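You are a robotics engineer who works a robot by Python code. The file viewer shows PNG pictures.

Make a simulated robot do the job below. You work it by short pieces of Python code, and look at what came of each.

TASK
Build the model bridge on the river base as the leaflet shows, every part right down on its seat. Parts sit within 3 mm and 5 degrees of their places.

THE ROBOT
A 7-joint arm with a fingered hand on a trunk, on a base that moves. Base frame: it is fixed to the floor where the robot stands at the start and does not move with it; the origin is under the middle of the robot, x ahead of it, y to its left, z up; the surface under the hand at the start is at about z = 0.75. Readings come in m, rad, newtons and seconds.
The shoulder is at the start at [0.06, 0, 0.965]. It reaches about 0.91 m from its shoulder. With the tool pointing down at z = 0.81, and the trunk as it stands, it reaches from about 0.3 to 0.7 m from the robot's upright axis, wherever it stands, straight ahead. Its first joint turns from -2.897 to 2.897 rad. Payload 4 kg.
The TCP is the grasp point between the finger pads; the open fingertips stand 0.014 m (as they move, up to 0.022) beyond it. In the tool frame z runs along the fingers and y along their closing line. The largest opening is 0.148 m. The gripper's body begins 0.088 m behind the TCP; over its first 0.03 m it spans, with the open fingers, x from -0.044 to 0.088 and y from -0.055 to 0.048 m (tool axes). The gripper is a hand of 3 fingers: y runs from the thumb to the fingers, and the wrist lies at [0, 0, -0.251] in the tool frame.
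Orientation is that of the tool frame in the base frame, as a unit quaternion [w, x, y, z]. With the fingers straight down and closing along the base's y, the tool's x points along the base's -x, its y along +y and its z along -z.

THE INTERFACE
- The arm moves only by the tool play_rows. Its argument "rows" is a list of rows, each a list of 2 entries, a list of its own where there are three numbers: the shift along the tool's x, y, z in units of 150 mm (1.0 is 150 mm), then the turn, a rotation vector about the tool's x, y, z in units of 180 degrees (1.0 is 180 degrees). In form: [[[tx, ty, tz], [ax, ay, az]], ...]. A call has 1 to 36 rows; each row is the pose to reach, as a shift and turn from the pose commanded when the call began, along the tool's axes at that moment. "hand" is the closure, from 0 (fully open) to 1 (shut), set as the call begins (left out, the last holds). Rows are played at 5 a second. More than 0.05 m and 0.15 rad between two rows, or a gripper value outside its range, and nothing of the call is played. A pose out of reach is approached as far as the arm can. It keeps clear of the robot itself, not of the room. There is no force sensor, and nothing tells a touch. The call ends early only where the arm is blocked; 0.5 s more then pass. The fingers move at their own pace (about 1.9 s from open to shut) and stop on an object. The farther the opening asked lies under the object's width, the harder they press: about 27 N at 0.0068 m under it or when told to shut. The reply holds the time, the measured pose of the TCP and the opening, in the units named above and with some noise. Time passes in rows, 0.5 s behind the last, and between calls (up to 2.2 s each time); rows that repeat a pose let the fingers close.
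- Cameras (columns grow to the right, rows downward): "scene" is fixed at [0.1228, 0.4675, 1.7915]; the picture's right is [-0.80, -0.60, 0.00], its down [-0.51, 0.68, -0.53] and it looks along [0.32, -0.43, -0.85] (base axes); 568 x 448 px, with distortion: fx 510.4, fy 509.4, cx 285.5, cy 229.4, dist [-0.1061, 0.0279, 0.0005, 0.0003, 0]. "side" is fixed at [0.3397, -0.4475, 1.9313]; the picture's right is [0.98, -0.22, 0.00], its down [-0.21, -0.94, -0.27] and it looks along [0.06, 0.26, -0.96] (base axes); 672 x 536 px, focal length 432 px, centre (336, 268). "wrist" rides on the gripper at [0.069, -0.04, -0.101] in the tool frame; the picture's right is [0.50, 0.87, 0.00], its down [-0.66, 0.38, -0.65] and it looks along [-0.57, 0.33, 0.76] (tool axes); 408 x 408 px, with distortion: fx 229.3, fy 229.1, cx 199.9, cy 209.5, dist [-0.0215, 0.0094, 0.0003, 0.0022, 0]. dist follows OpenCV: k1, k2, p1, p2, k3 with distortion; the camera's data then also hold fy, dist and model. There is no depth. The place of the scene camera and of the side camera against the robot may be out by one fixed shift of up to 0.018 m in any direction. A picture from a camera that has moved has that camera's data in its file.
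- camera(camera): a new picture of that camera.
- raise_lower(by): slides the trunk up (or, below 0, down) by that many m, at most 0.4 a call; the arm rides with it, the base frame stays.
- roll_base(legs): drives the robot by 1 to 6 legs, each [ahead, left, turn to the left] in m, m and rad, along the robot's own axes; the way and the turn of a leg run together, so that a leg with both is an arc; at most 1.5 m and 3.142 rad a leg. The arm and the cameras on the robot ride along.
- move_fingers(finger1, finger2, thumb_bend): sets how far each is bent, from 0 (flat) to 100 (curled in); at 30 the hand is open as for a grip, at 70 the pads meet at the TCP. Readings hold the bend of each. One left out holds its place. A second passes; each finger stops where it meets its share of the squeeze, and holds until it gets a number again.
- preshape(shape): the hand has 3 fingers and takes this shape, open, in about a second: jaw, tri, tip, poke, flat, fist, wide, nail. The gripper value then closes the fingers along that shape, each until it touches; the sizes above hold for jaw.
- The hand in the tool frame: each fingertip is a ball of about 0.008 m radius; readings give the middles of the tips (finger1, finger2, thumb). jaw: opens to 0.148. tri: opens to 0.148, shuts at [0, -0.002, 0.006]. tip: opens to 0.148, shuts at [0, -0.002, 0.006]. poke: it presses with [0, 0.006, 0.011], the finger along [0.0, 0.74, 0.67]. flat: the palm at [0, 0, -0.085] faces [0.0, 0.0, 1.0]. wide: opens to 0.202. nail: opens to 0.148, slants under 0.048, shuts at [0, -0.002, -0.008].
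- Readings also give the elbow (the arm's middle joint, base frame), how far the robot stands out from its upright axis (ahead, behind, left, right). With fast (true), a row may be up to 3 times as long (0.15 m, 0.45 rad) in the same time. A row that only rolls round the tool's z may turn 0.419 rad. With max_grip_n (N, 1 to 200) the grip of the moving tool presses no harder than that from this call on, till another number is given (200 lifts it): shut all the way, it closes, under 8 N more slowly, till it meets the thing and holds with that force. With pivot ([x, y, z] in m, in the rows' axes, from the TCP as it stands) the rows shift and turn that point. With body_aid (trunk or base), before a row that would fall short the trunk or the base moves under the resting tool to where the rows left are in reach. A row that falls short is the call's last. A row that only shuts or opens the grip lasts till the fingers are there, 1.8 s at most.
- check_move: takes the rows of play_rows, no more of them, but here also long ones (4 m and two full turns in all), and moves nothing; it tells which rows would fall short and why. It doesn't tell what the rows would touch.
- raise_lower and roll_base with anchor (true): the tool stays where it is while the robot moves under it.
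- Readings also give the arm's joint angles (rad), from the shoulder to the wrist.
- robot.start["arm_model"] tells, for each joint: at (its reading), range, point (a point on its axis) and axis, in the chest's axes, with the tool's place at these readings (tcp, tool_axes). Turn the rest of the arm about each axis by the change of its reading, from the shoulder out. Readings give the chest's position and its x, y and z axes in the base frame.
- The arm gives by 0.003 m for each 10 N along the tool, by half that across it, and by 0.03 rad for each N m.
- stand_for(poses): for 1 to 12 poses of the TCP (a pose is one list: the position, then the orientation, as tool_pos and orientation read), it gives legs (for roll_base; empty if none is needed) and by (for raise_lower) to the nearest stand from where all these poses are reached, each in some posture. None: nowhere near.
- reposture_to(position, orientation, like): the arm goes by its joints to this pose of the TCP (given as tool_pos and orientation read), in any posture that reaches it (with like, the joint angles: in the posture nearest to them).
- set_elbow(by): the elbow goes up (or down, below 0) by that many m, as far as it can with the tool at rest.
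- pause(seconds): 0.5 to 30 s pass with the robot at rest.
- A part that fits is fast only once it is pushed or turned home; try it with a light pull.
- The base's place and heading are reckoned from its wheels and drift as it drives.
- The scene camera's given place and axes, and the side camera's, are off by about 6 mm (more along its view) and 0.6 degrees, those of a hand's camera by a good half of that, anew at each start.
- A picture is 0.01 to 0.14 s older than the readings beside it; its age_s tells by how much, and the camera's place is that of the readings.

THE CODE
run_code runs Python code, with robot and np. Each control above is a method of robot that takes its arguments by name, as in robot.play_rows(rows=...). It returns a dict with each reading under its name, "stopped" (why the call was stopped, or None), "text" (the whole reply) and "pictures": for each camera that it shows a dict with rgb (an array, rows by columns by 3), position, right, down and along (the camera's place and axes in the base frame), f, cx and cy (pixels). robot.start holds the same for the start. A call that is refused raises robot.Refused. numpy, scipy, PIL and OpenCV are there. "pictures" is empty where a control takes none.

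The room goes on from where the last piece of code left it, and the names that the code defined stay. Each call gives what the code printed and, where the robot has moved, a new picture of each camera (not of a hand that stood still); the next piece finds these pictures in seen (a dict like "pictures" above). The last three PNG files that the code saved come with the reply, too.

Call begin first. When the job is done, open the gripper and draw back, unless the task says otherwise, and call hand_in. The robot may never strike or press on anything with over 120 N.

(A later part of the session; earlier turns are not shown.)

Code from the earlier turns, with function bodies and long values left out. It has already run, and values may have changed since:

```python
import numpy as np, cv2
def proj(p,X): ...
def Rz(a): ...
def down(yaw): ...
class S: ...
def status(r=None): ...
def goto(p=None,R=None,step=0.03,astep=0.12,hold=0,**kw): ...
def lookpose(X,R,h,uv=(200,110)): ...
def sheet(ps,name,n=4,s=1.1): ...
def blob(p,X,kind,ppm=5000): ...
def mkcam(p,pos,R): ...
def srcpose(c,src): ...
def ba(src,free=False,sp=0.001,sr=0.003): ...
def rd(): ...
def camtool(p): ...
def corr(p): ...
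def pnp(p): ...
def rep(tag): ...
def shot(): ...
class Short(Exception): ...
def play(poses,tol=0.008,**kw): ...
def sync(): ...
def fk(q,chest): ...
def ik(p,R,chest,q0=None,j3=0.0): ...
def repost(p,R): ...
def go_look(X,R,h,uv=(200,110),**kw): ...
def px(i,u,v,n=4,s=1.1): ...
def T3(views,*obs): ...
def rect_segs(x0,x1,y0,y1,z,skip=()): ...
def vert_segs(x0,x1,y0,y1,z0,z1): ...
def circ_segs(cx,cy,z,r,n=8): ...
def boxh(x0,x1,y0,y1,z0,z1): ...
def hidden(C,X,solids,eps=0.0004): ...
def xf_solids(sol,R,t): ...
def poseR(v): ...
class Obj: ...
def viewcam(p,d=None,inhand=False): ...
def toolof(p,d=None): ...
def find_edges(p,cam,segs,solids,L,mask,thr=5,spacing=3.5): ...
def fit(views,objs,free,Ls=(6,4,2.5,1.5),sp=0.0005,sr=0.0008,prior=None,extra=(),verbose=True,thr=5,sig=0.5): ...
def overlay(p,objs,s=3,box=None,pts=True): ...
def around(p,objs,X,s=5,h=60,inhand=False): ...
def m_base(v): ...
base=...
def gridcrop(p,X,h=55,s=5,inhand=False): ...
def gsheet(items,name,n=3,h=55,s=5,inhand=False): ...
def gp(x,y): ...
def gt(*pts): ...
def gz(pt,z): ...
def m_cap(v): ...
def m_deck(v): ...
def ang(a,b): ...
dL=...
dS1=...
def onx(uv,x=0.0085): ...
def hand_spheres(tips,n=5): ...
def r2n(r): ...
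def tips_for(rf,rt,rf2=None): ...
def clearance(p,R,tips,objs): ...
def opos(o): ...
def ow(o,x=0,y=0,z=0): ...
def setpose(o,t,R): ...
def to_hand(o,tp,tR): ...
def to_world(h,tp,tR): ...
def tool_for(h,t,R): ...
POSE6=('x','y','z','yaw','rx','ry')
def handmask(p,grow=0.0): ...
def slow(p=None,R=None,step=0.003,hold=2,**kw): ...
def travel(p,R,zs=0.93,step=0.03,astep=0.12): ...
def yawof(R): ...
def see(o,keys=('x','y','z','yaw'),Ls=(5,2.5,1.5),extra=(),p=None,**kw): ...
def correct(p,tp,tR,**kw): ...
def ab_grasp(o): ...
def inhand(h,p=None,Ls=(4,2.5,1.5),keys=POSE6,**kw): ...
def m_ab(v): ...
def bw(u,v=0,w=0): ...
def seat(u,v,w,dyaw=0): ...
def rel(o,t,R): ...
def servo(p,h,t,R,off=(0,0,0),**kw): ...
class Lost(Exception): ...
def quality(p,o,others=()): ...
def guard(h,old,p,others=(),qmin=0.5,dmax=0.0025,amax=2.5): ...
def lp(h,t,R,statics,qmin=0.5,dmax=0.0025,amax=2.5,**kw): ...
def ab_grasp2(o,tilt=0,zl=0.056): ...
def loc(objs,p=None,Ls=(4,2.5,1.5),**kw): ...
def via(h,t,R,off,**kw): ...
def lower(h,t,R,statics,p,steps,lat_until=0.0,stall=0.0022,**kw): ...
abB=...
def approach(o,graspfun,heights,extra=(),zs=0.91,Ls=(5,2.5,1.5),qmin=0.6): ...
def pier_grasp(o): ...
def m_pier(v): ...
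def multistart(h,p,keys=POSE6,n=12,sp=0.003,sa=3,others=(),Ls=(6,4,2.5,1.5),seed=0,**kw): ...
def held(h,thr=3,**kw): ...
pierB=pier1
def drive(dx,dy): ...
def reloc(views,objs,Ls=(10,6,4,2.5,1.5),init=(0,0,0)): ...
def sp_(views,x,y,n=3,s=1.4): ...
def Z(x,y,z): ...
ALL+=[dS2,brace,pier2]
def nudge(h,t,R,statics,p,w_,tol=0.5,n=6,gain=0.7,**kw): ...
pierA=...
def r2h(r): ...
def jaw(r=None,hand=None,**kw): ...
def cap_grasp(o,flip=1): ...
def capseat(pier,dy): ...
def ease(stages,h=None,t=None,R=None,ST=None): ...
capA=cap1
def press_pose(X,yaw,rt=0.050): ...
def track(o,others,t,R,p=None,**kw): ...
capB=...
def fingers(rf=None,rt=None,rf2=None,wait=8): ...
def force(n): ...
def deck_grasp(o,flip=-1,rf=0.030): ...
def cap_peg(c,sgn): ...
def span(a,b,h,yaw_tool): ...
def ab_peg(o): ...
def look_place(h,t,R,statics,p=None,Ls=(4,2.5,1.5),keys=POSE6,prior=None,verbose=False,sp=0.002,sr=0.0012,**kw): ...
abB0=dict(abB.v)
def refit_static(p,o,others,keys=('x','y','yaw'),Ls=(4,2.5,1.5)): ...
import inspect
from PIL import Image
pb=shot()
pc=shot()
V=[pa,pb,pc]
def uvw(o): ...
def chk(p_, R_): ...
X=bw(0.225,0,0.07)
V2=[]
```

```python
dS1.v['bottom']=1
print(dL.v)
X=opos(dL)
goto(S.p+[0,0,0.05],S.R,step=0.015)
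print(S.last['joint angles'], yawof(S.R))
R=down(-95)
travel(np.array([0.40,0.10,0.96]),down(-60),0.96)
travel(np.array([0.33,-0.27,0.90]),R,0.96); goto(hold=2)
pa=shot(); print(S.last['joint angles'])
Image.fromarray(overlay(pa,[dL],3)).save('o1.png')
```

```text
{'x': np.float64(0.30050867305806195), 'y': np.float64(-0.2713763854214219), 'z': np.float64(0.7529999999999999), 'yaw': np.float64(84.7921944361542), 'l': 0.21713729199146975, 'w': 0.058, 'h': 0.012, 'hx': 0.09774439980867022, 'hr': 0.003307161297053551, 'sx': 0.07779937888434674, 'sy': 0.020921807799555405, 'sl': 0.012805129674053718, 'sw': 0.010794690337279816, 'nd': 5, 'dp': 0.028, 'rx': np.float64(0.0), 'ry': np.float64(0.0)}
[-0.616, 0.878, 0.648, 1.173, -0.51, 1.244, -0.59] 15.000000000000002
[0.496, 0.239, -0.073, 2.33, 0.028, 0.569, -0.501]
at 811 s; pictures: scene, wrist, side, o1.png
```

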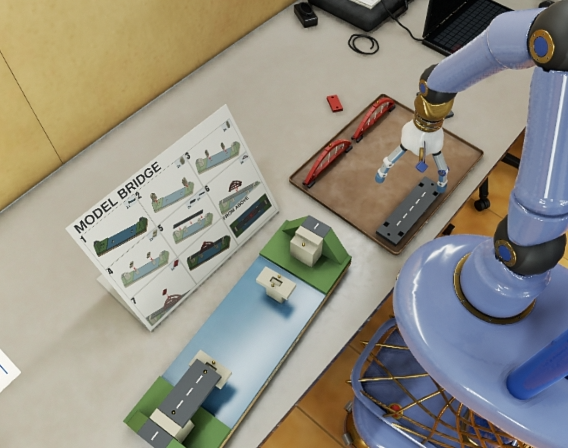

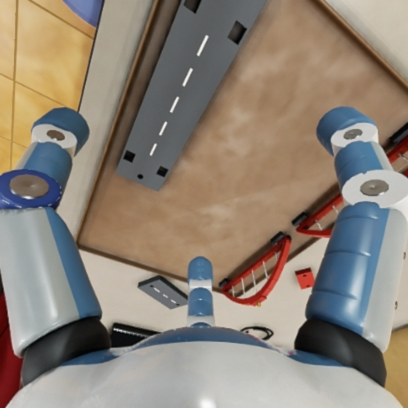

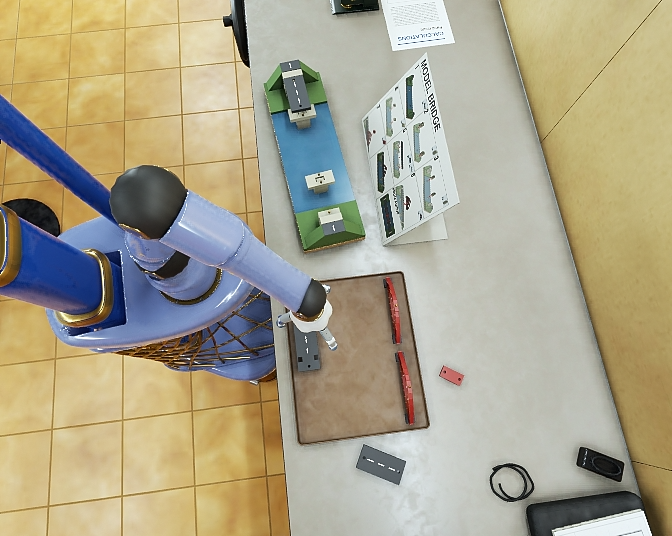

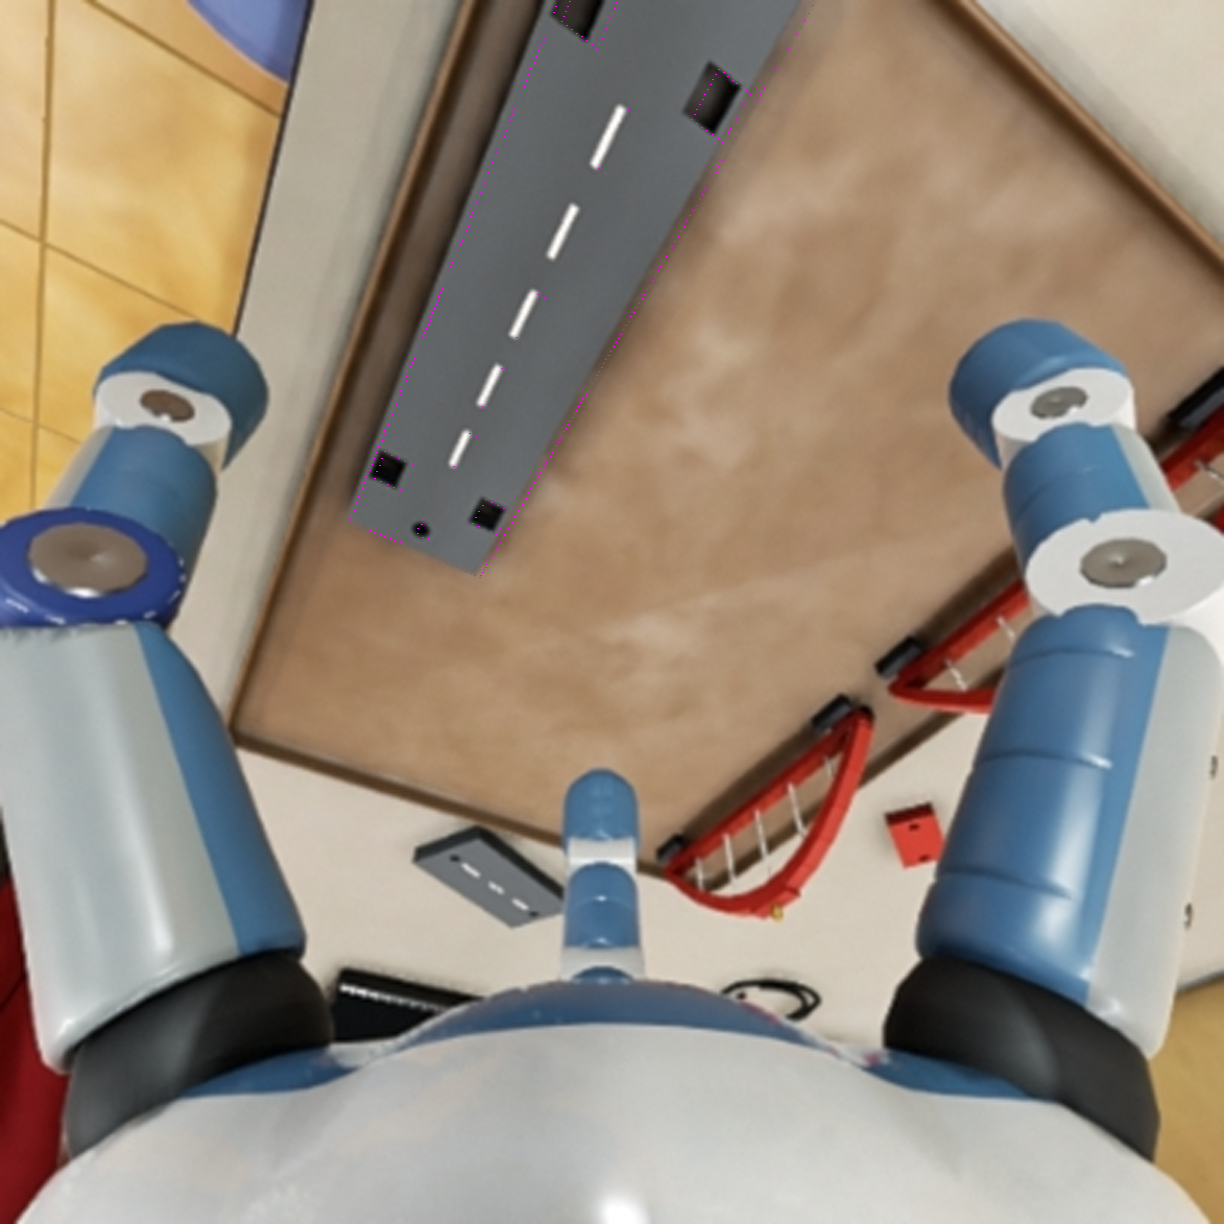

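```python
goto(np.array([0.315,-0.27,0.84]),down(-195),step=0.012,astep=0.2,hold=3); pb=shot()
print(S.last['joint angles'])
goto(np.array([0.305,-0.26,0.83]),down(-120),step=0.012,astep=0.2,hold=3); pc=shot()
fit([pa,pb,pc],[dL],[(dL,k) for k in ('x','y','z','yaw')],Ls=(6,4,2.5,1.5),thr=3)
Image.fromarray(overlay(pb,[dL],3)).save('o1.png')
Image.fromarray(overlay(pc,[dL],3)).save('o2.png')
```

```text
Traceback (most recent call last):
  File "code98", line 1, in <module>
    goto(np.array([0.315,-0.27,0.84]),down(-195),step=0.012,astep=0.2,hold=3); pb=shot()
    ~~~~^^^^^^^^^^^^^^^^^^^^^^^^^^^^^^^^^^^^^^^^^^^^^^^^^^^^^^^^^^^^^^^^^^^^^
  File "code3", line 37, in goto
    return play(interp(S.p,S.R,p,R,step,astep)+[(p,R)]*hold,**kw)
  File "code16", line 6, in play
    r=robot.play_rows(rows=mkrows(ch),**kw); S.last=r
Refused: row 1 steps farther than a row can; nothing moved
at 811 s; pictures: scene, wrist, side
```

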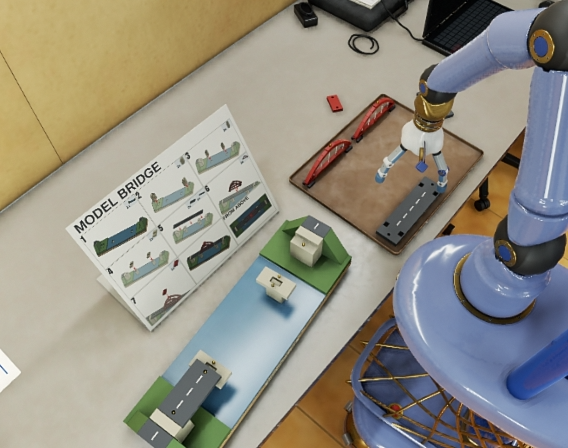

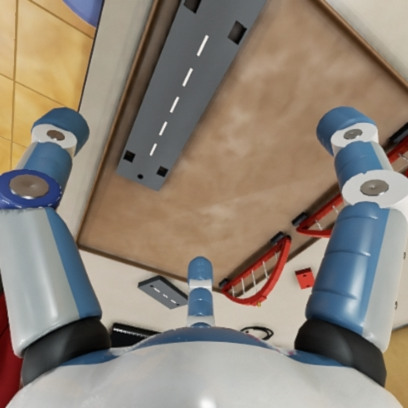

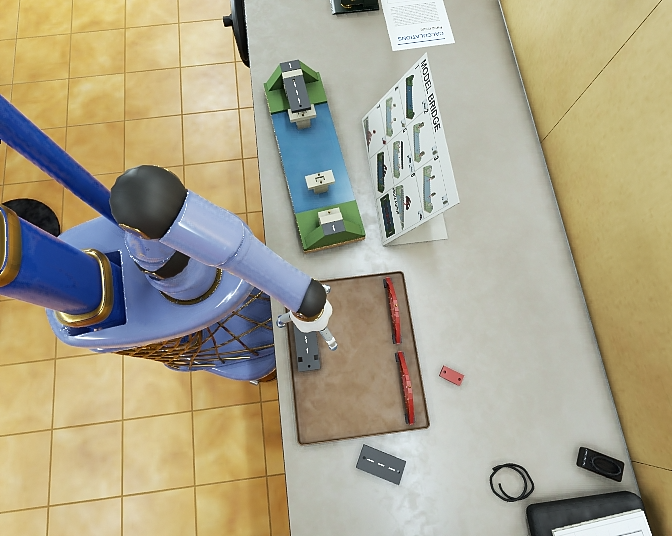

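```python
goto(np.array([0.315,-0.27,0.84]),down(-195),step=0.012,astep=0.12,hold=3); pb=shot()
print(S.last['joint angles'])
goto(np.array([0.305,-0.26,0.83]),down(-120),step=0.012,astep=0.12,hold=3); pc=shot()
fit([pa,pb,pc],[dL],[(dL,k) for k in ('x','y','z','yaw')],Ls=(6,4,2.5,1.5),thr=3)
Image.fromarray(overlay(pb,[dL],3)).save('o1.png')
Image.fromarray(overlay(pc,[dL],3)).save('o2.png')
```

```text
[0.255, 0.421, -0.374, 2.388, 0.412, 0.389, 0.846]
edges 667 rms 0.13 | dL.x=298.50(0.31) dL.y=-270.75(0.31) dL.z=752.42(0.32) dL.yaw=85.32(0.04)
at 818 s; pictures: scene, wrist, side, o1.png, o2.png
```

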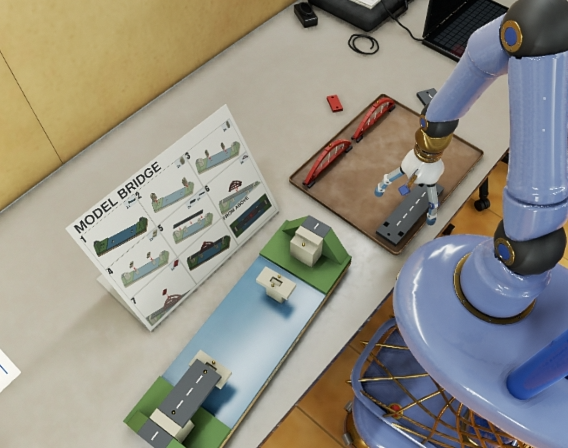

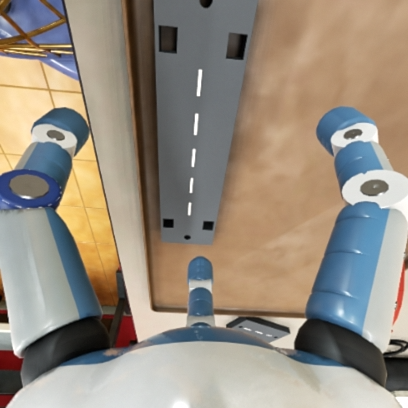

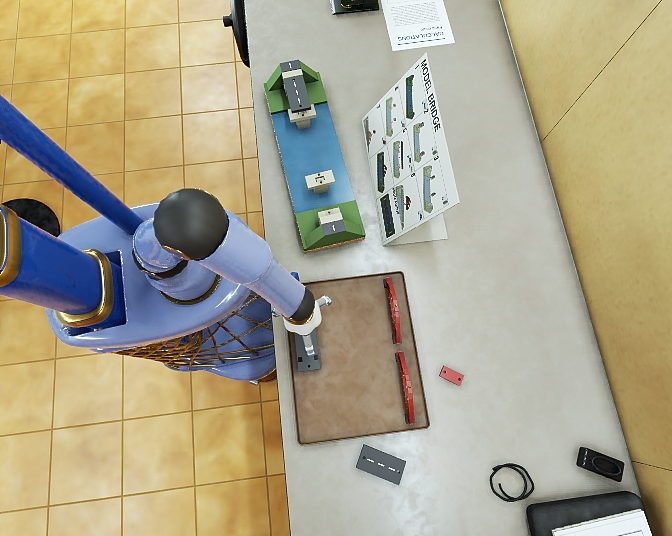

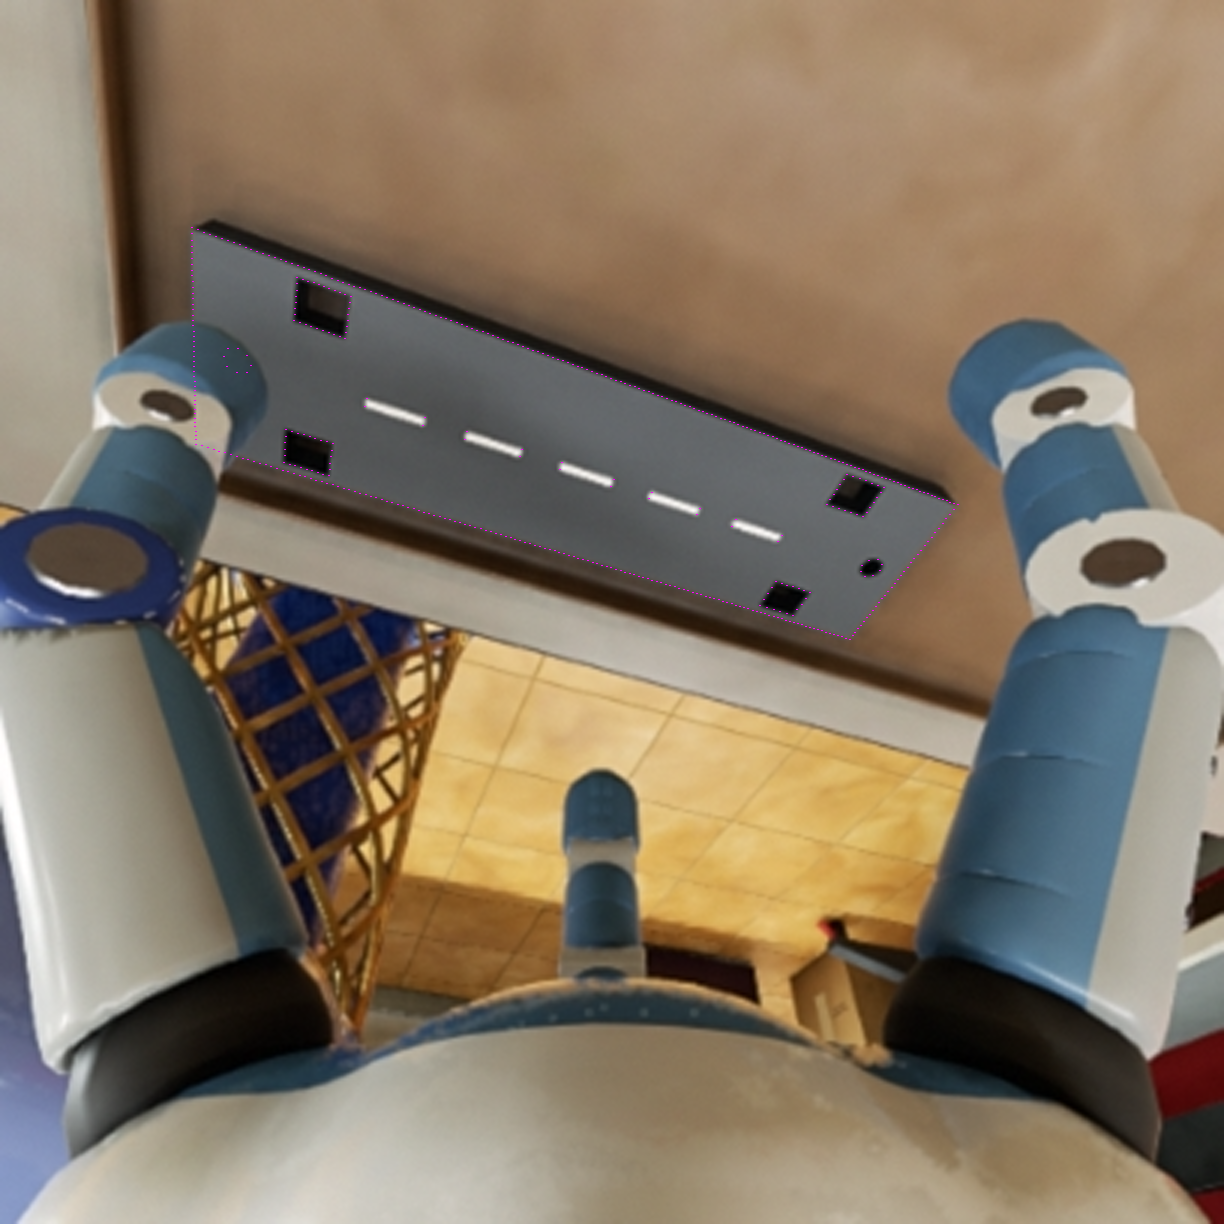

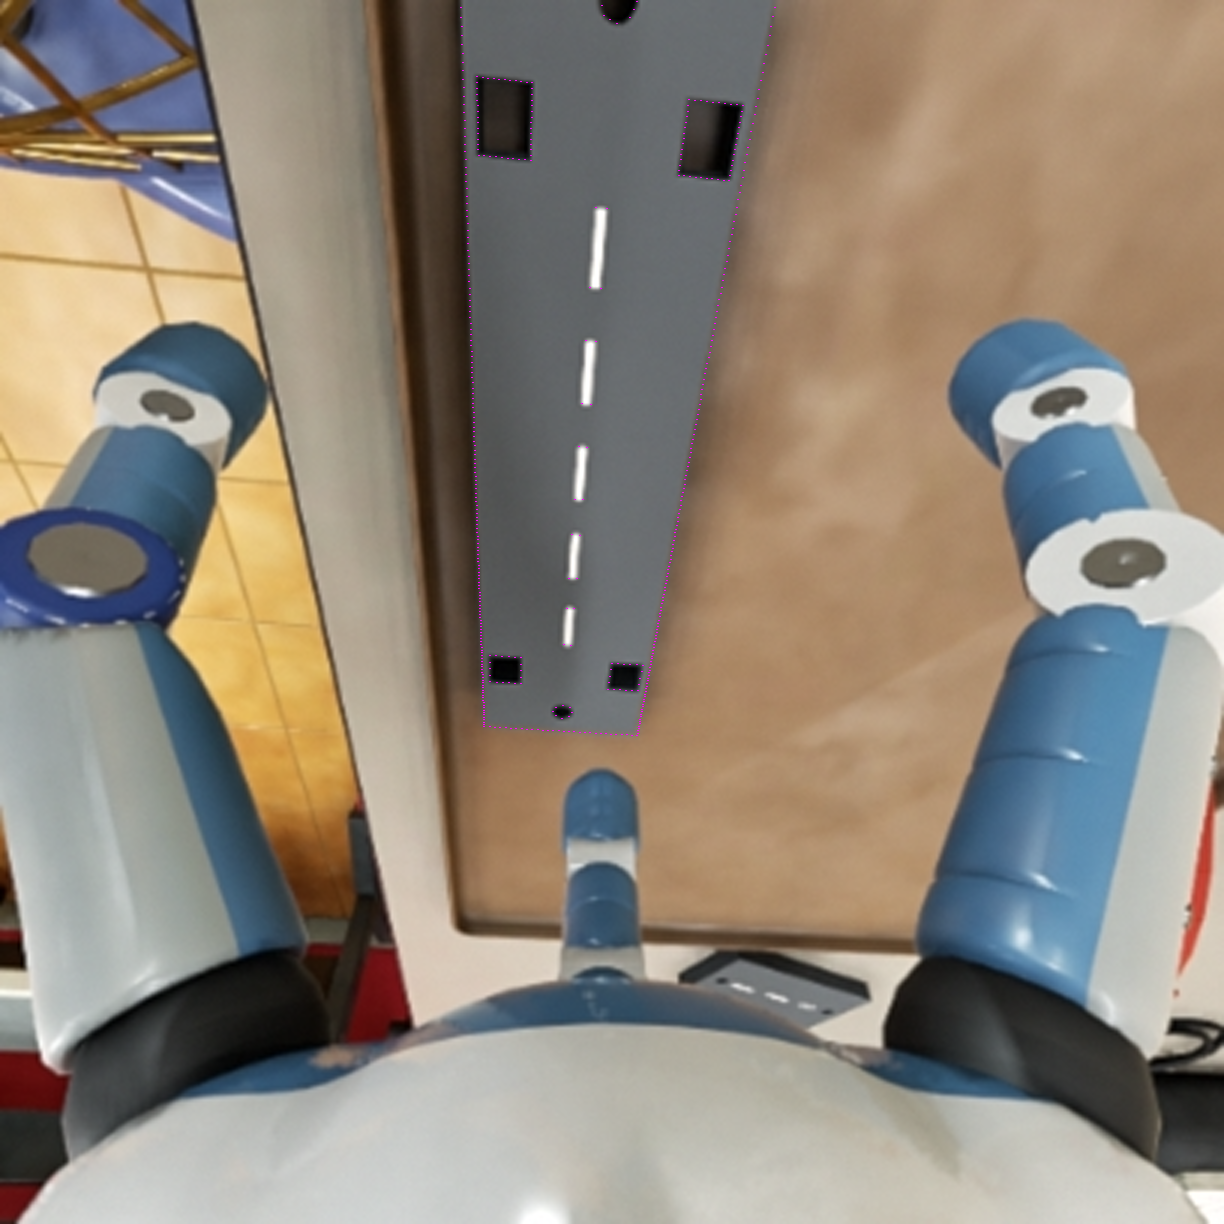

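```python
import cv2
from scipy.ndimage import map_coordinates
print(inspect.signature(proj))
def prof(p,o,z,ys,xs=np.linspace(-0.04,0.04,21)):
    out=[]
    g=p['rgb'].astype(float)
    for y in ys:
        P=np.array([ow(o,x,y,z) for x in xs]); uv=proj(corr(p) if False else p,P)
        uv=np.array(uv)
        out.append([map_coordinates(g[:,:,c],[uv[:,1],uv[:,0]],order=1).mean() for c in range(3)])
    return np.array(out)
ys=np.arange(0.025,0.070,0.001)
try:
    for nm,q in (('a',pa),('b',pb),('c',pc)):
        c=Rz(dL.v['yaw']).T@(np.array(q['position'])-opos(dL)); print(nm,'cam',(c*1000).round(1))
        pr=prof(corr(q) if 0 else q,dL,0.0,ys)
        print(' '.join('%d:%d/%d'%(round(y*1000),a[0],a[2]) for y,a in zip(ys,pr)))
except Exception as e:
    import traceback; traceback.print_exc()
print(pa.keys(), pa['d'],pb['d'],pc['d'])
```

```text
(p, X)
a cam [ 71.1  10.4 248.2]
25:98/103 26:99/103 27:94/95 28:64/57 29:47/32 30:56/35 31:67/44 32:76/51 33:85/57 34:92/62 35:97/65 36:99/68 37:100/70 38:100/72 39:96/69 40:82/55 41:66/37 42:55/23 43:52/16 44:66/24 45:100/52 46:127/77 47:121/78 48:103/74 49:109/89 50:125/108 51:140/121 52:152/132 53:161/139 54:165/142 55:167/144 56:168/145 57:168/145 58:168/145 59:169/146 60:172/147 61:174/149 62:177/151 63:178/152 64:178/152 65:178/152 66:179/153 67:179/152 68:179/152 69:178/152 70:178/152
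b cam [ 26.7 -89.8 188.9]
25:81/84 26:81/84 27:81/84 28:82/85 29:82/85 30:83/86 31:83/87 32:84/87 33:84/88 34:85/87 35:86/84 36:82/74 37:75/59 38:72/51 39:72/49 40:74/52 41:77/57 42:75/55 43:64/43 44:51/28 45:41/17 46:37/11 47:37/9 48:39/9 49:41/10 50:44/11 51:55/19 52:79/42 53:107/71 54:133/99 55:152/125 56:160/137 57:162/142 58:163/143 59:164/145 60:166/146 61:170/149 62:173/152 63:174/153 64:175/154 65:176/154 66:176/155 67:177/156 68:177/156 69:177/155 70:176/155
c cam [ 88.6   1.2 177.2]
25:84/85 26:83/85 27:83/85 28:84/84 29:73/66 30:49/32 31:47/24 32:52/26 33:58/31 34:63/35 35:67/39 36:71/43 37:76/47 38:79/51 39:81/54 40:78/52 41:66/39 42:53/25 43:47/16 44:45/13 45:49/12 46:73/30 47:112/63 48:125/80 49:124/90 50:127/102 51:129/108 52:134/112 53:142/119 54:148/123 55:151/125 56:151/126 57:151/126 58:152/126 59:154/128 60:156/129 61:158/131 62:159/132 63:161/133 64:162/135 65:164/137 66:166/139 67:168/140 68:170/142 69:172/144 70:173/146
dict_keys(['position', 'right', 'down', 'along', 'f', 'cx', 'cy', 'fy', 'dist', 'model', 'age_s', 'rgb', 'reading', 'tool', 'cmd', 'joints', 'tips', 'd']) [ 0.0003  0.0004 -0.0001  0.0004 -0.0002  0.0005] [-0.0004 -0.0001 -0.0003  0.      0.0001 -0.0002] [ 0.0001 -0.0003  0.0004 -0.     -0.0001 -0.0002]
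at 818 s; pictures: none, as the robot has not moved
```

```python
def tool_overlay(p,pts,box,s=8,cols=None):
    tp,tR=toolof(p,np.zeros(6))
    x0,y0,x1,y1=box
    im=cv2.resize(p['rgb'][y0:y1,x0:x1],None,fx=s,fy=s,interpolation=cv2.INTER_CUBIC).copy()
    q=dict(p); q['d']=np.zeros(6)
    for i,P in enumerate(pts):
        uv=np.array(proj(q,tp+np.array(P)@tR.T)).reshape(-1,2)
        for u,v in uv: cv2.circle(im,(int((u+0.5-x0)*s),int((v+0.5-y0)*s)),1,(cols[i] if cols else (255,0,255)),-1)
    return im
def sph(c,r,cam=np.array([0.072,-0.043,-0.106])):
    c=np.array(c); d=c-cam; L=np.linalg.norm(d); d/=L; a=np.cross(d,[0,0,1.]); a/=np.linalg.norm(a); b=np.cross(d,a)
    t=np.linspace(0,2*np.pi,60)[:,None]; rr=r*np.sqrt(1-(r/L)**2)
    return c-d*r*r/L+rr*(np.cos(t)*a+np.sin(t)*b)
q=shot(); T=np.array(S.last['fingertips']); print(T)
im1=tool_overlay(q,[sph(T[2],0.008),[T[2]]],(10,90,110,190))
im2=tool_overlay(q,[sph(T[1],0.008),[T[1]]],(150,235,250,335))
fingers(0.075,0.05); q2=shot(); T2=np.array(S.last['fingertips'])
im3=tool_overlay(q2,[sph(T2[2],0.008),[T2[2]]],(50,110,150,210))
Image.fromarray(np.hstack([im1,im3])).save('o1.png'); Image.fromarray(im2).save('o2.png')
```

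```text
[[ 0.0665  0.0393  0.0056]
 [-0.066   0.0392  0.0058]
 [-0.0002 -0.0767  0.007 ]]
fingers r mm [77.2 76.8 58.2] z [5.6 5.8 8. ] bend [33.0, 33.0, 37.0] waited 4
at 821 s; pictures: scene, wrist, side, o1.png, o2.png
```

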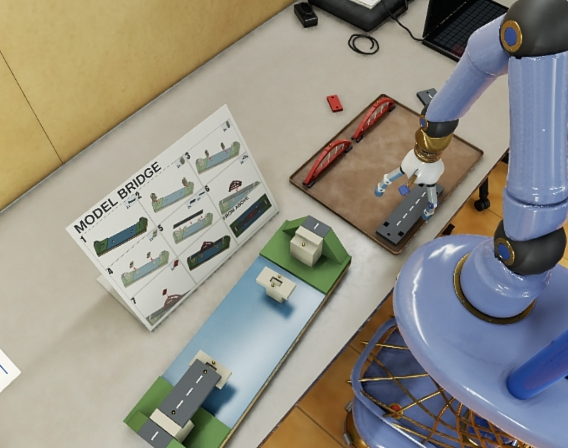

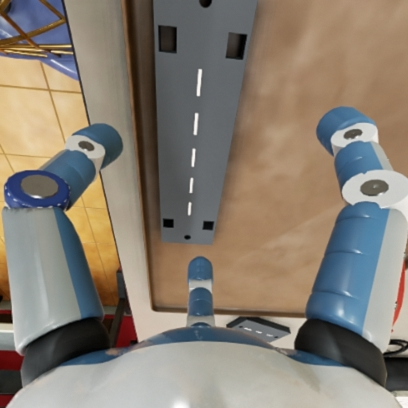

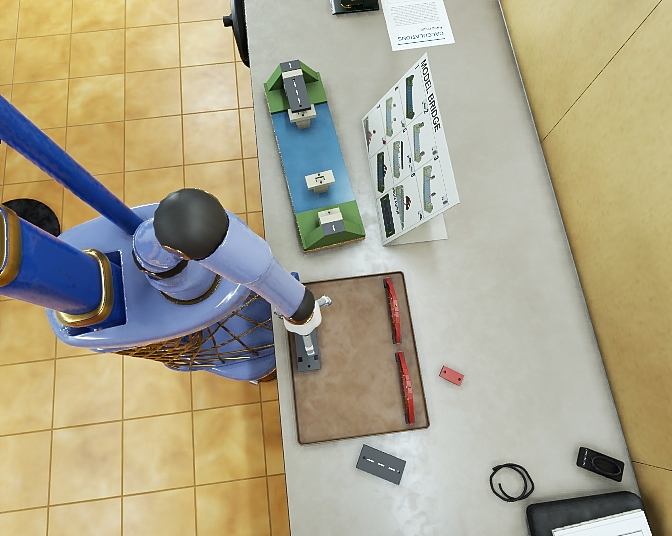

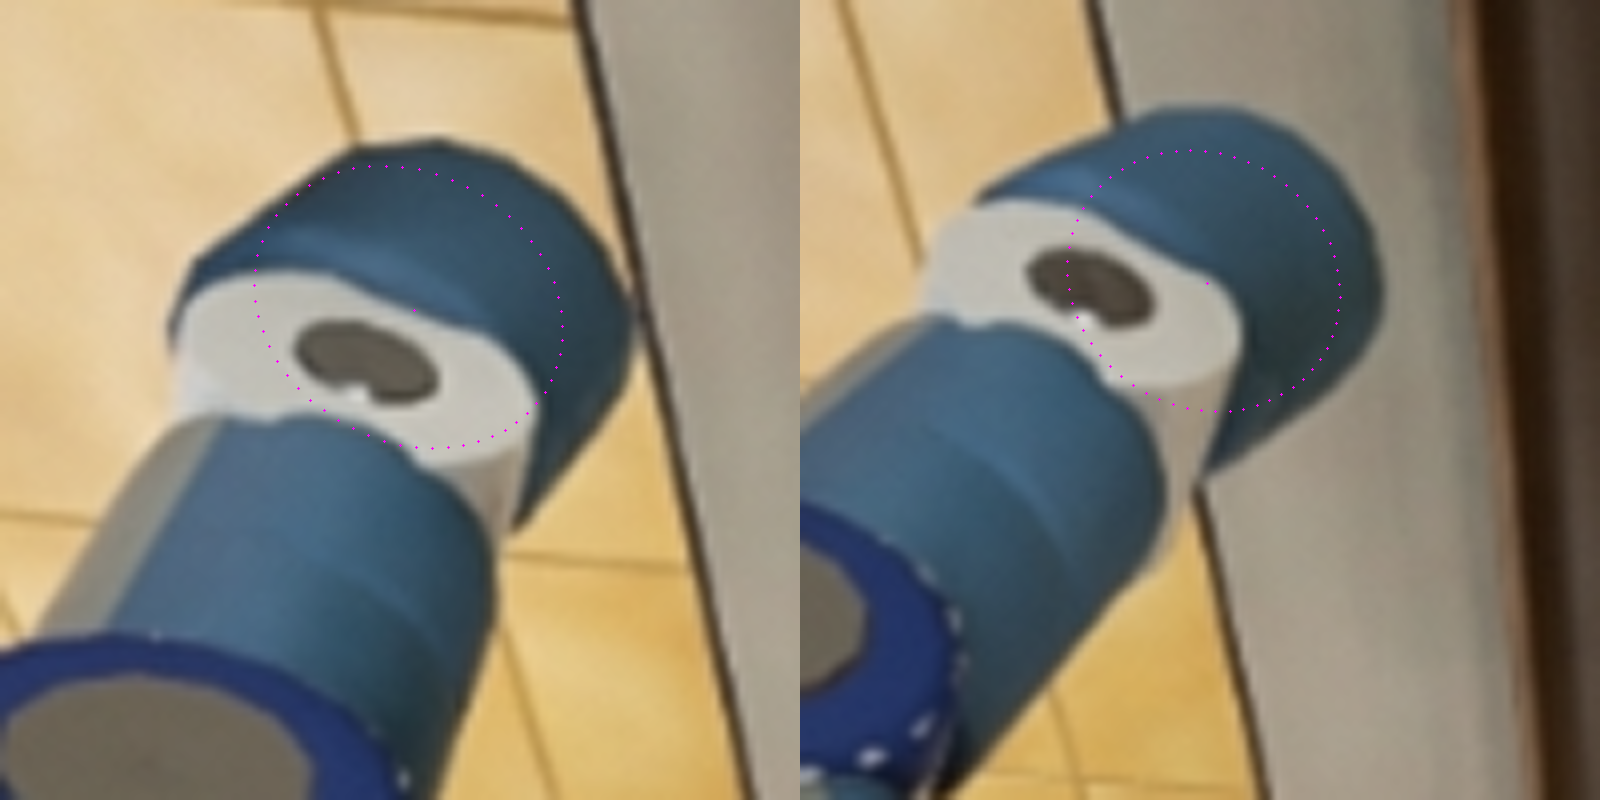

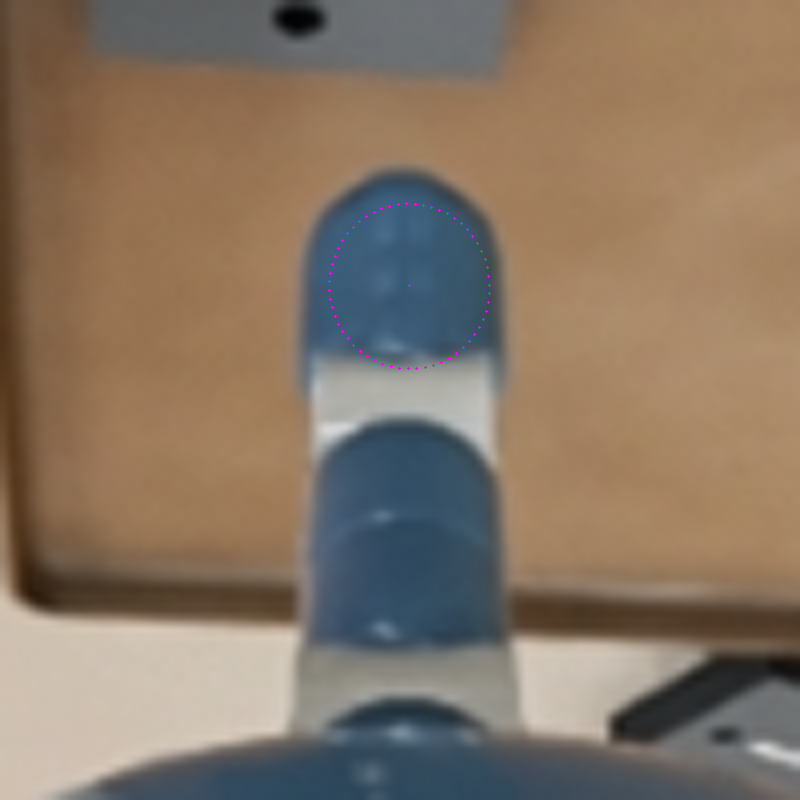

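```python
force(12); fingers(0.052,0.056); robot.pause(seconds=1.5); rd(); T=np.array(S.last['fingertips']); print(T*1000)
def push_pose(o,zlow=0.008,yg=0.0377):
    R=down(o.v['yaw']+180); T=np.array(S.last['fingertips'])
    return ow(o,0,yg,zlow+0.0105)-R@np.array([0,T[2][1],T[2][2]]),R
pp,R=push_pose(dL); print(pp,yawof(R), R[:,1])
goto(pp+[0,0,0.02],R,step=0.008,astep=0.1,hold=3)
def thumb_in(o,p):
    tp,tR=toolof(p,p['d']); T=np.array(S.last['fingertips'])
    return np.array([Rz(o.v['yaw']).T@(tp+tR@t-opos(o)) for t in T])*1000
p=shot(); fit([p],[dL],[],sp=0.002,sr=0.0008,Ls=(4,2.5,1.5),thr=3); print(p['d']); print(thumb_in(dL,p).round(1))
Image.fromarray(overlay(p,[dL],3)).save('o1.png')
```

```text
fingers r mm [52.6 52.6 57. ] z [6.4 5.6 6.3] bend [46.0, 46.0, 44.0] waited 3
[[ 45.9  25.6   6.4]
 [-46.3  24.9   5.6]
 [  0.3 -57.    6.3]]
[ 0.3177 -0.2723  0.7772] -94.6845216698143 [ 0.9967 -0.0817  0.    ]
edges 283 rms 0.138 | 
[ 0.0002  0.0002  0.0004  0.0001 -0.      0.0002]
[[ 42.4 -44.5  36.4]
 [-49.8 -43.4  37.4]
 [ -2.9  38.3  36.9]]
at 828 s; pictures: scene, wrist, side, o1.png
```

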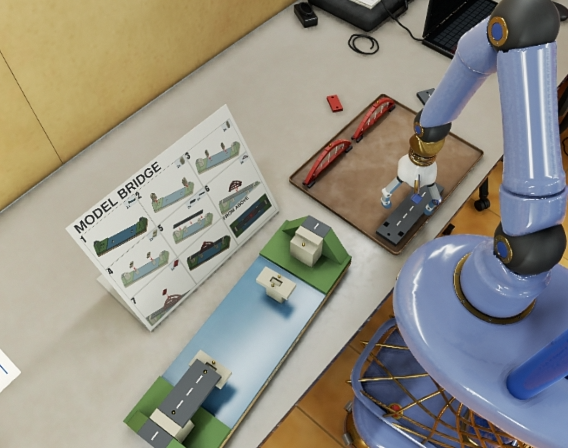

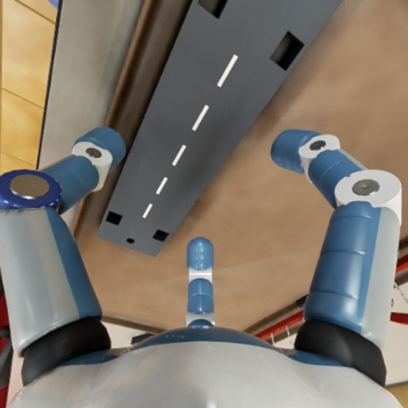

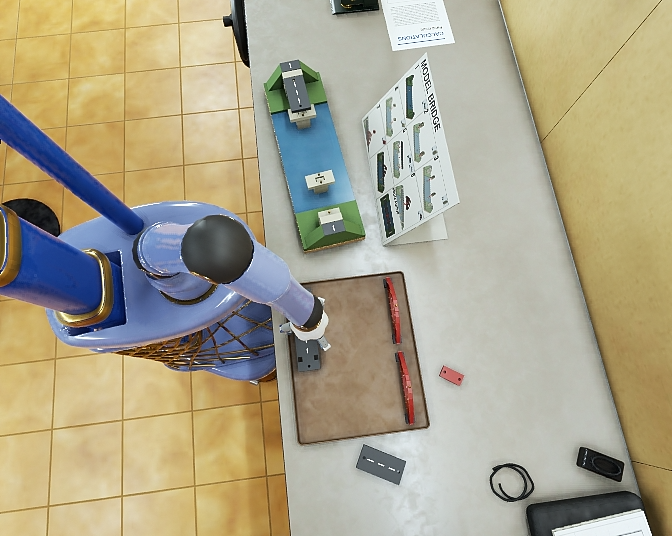

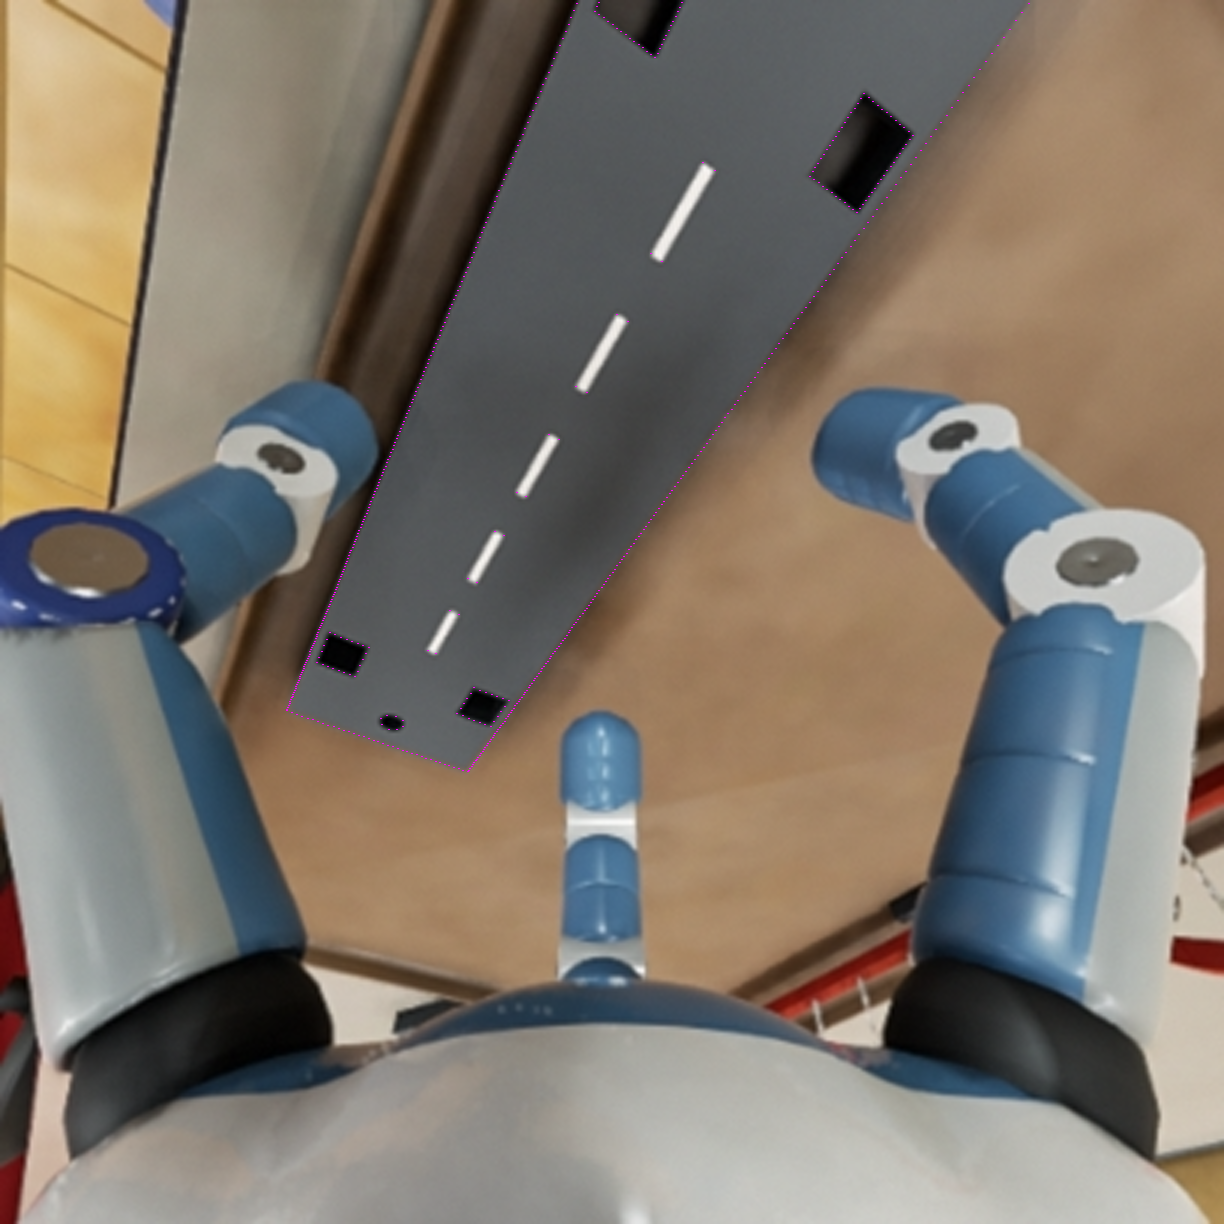

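```python
def to_thumb(goal,step=0.0015):
    global p
    cur=thumb_in(dL,p)[2]
    slow(S.p+Rz(dL.v['yaw'])@(np.array(goal)-cur)/1000,step=step)
    p=shot(); fit([p],[dL],[],sp=0.002,sr=0.0008,Ls=(4,2.5,1.5),thr=3,verbose=False); print(thumb_in(dL,p)[2].round(1), (p['d'][:3]*1000).round(1)); status()
to_thumb((0,37.7,25))
to_thumb((0,37.5,18.3),0.001)
a=overlay(p,[dL],2)
c=thumb_in(dL,p)[2]
if abs(c[1]-37.5)<1.5 and c[2]<20:
    slow(S.p+S.R[:,1]*0.008,step=0.001); status()
    p=shot(); fit([p],[dL],[(dL,k) for k in ('x','y','yaw')],Ls=(12,8,4,2.5,1.5),thr=3); print(thumb_in(dL,p).round(1))
Image.fromarray(np.hstack([a,overlay(p,[dL],2)])).save('o1.png')
```

```text
[ 0.  37.6 26.8] [ 0.4 -0.2 -0.4]
t 830.4 pos [ 0.3183 -0.2728  0.7858] err mm [-0.3 -3.3  0.5] rot err deg [-0.08  0.08 -0.1 ] w 0.0789 bend [46.0, 46.0, 44.0] stopped None
[ 1.  36.3 17.7] [ 0.3 -0.4 -0.4]
t 832.7 pos [ 0.3205 -0.2705  0.7774] err mm [ 1.8 -1.   0.6] rot err deg [-0.08  0.08 -0.1 ] w 0.0789 bend [46.0, 46.0, 44.0] stopped None
t 834.9 pos [ 0.326  -0.2723  0.7758] err mm [-0.6 -2.1 -1. ] rot err deg [-0.08  0.08 -0.1 ] w 0.0804 bend [46.0, 46.0, 44.0] stopped None
edges 289 rms 0.166 | dL.x=303.44(0.51) dL.y=-270.65(0.51) dL.yaw=85.45(0.05)
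[[ 45.6 -47.7  16.9]
 [-46.6 -46.3  17.8]
 [ -0.5  36.5  17.4]]
at 835 s; pictures: scene, wrist, side, o1.png
```

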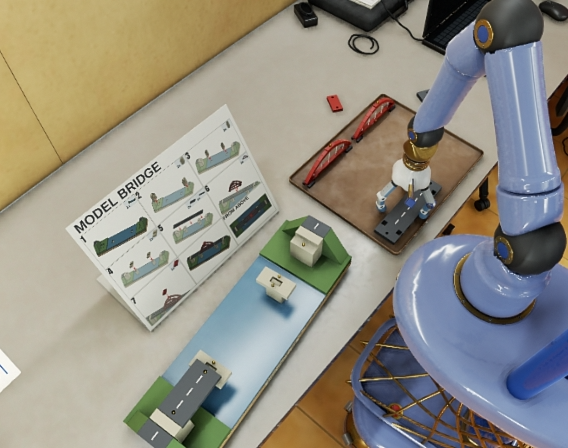

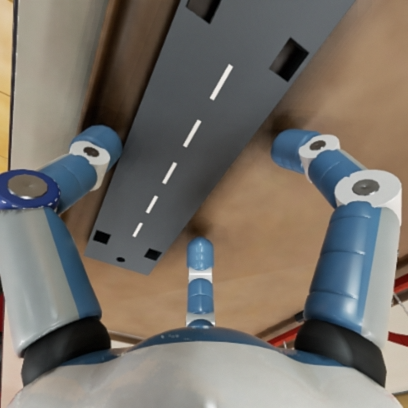

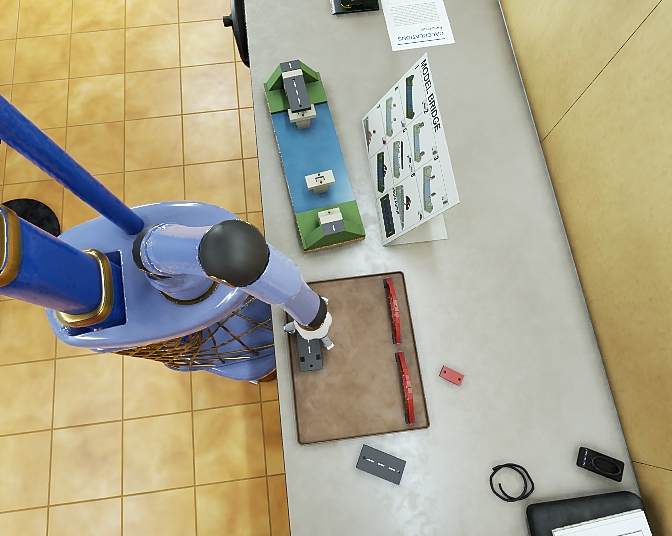

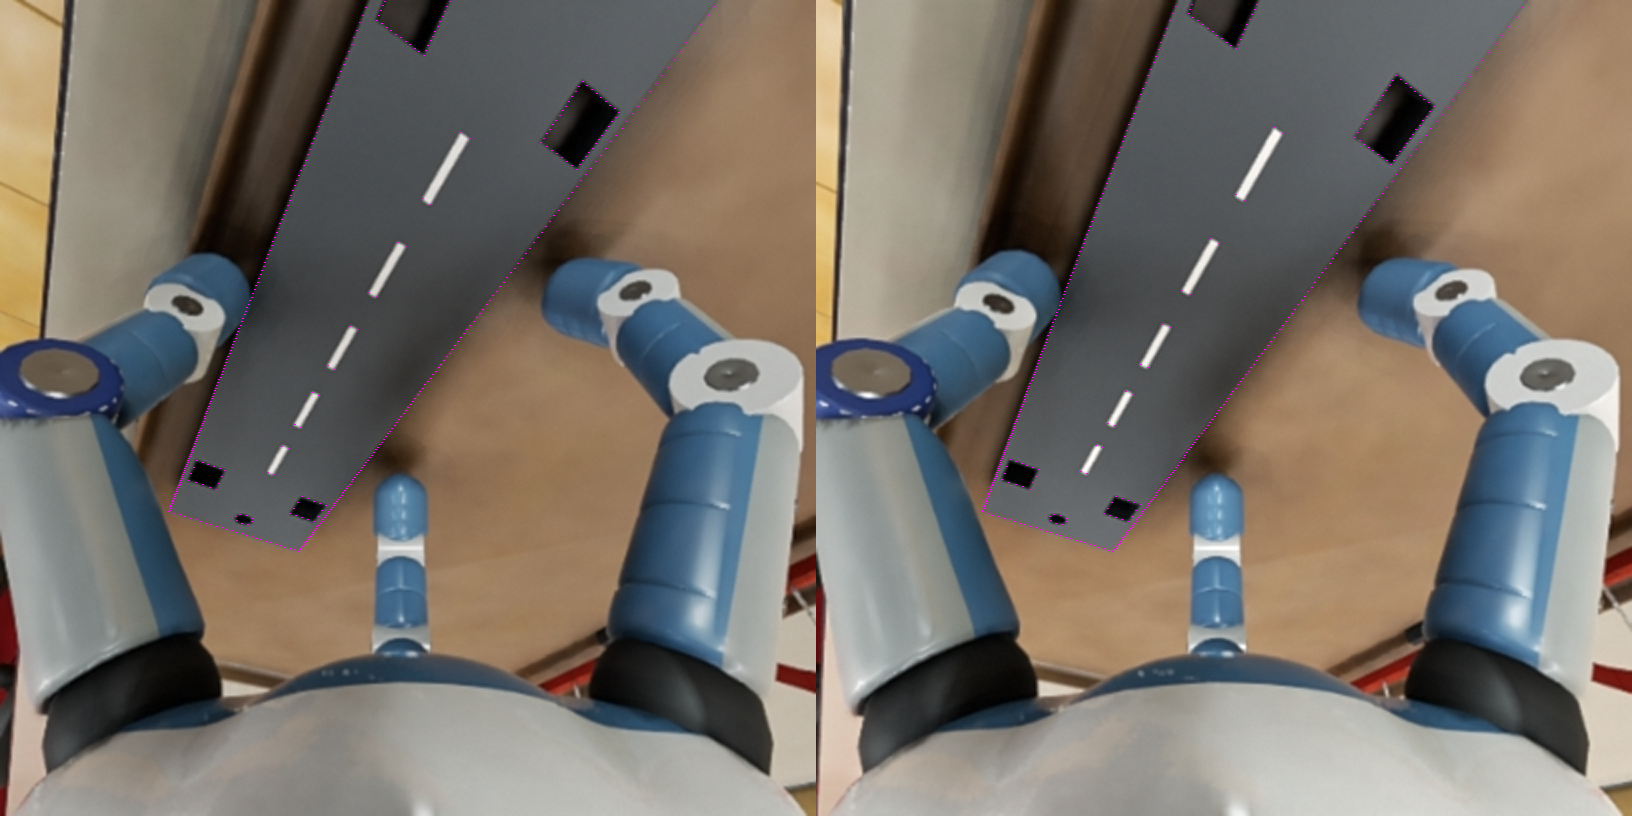

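```python
d=S.R[:,1]*0.020
slow(S.p+d,step=0.0015); status()
dL.v['x']+=d[0]; dL.v['y']+=d[1]
p=shot(); fit([p],[dL],[(dL,k) for k in ('x','y','yaw')],Ls=(12,8,4,2.5,1.5),thr=3); print(thumb_in(dL,p).round(1))
slow(S.p-S.R[:,1]*0.004,step=0.001)
slow(S.p+[0,0,0.015],step=0.003)
p=shot(); fit([p],[dL],[(dL,k) for k in ('x','y','yaw')],Ls=(4,2.5,1.5),thr=3); print(thumb_in(dL,p).round(1))
Image.fromarray(overlay(p,[dL],2)).save('o1.png')
```

```text
t 838.6 pos [ 0.3468 -0.2748  0.7782] err mm [ 0.2 -3.   1.4] rot err deg [ 0.01  0.32 -0.26] w 0.074 bend [46.0, 46.0, 48.0] stopped None
edges 272 rms 0.173 | dL.x=325.62(0.51) dL.y=-273.66(0.51) dL.yaw=84.62(0.05)
[[ 46.9 -45.2  18.9]
 [-45.3 -45.1  19.7]
 [  0.7  31.2  18.8]]
edges 289 rms 0.143 | dL.x=325.97(0.52) dL.y=-274.52(0.51) dL.yaw=84.65(0.05)
[[ 46.9 -41.   32.9]
 [-45.3 -40.9  33.9]
 [  0.7  40.3  32.8]]
at 841 s; pictures: scene, wrist, side, o1.png
```

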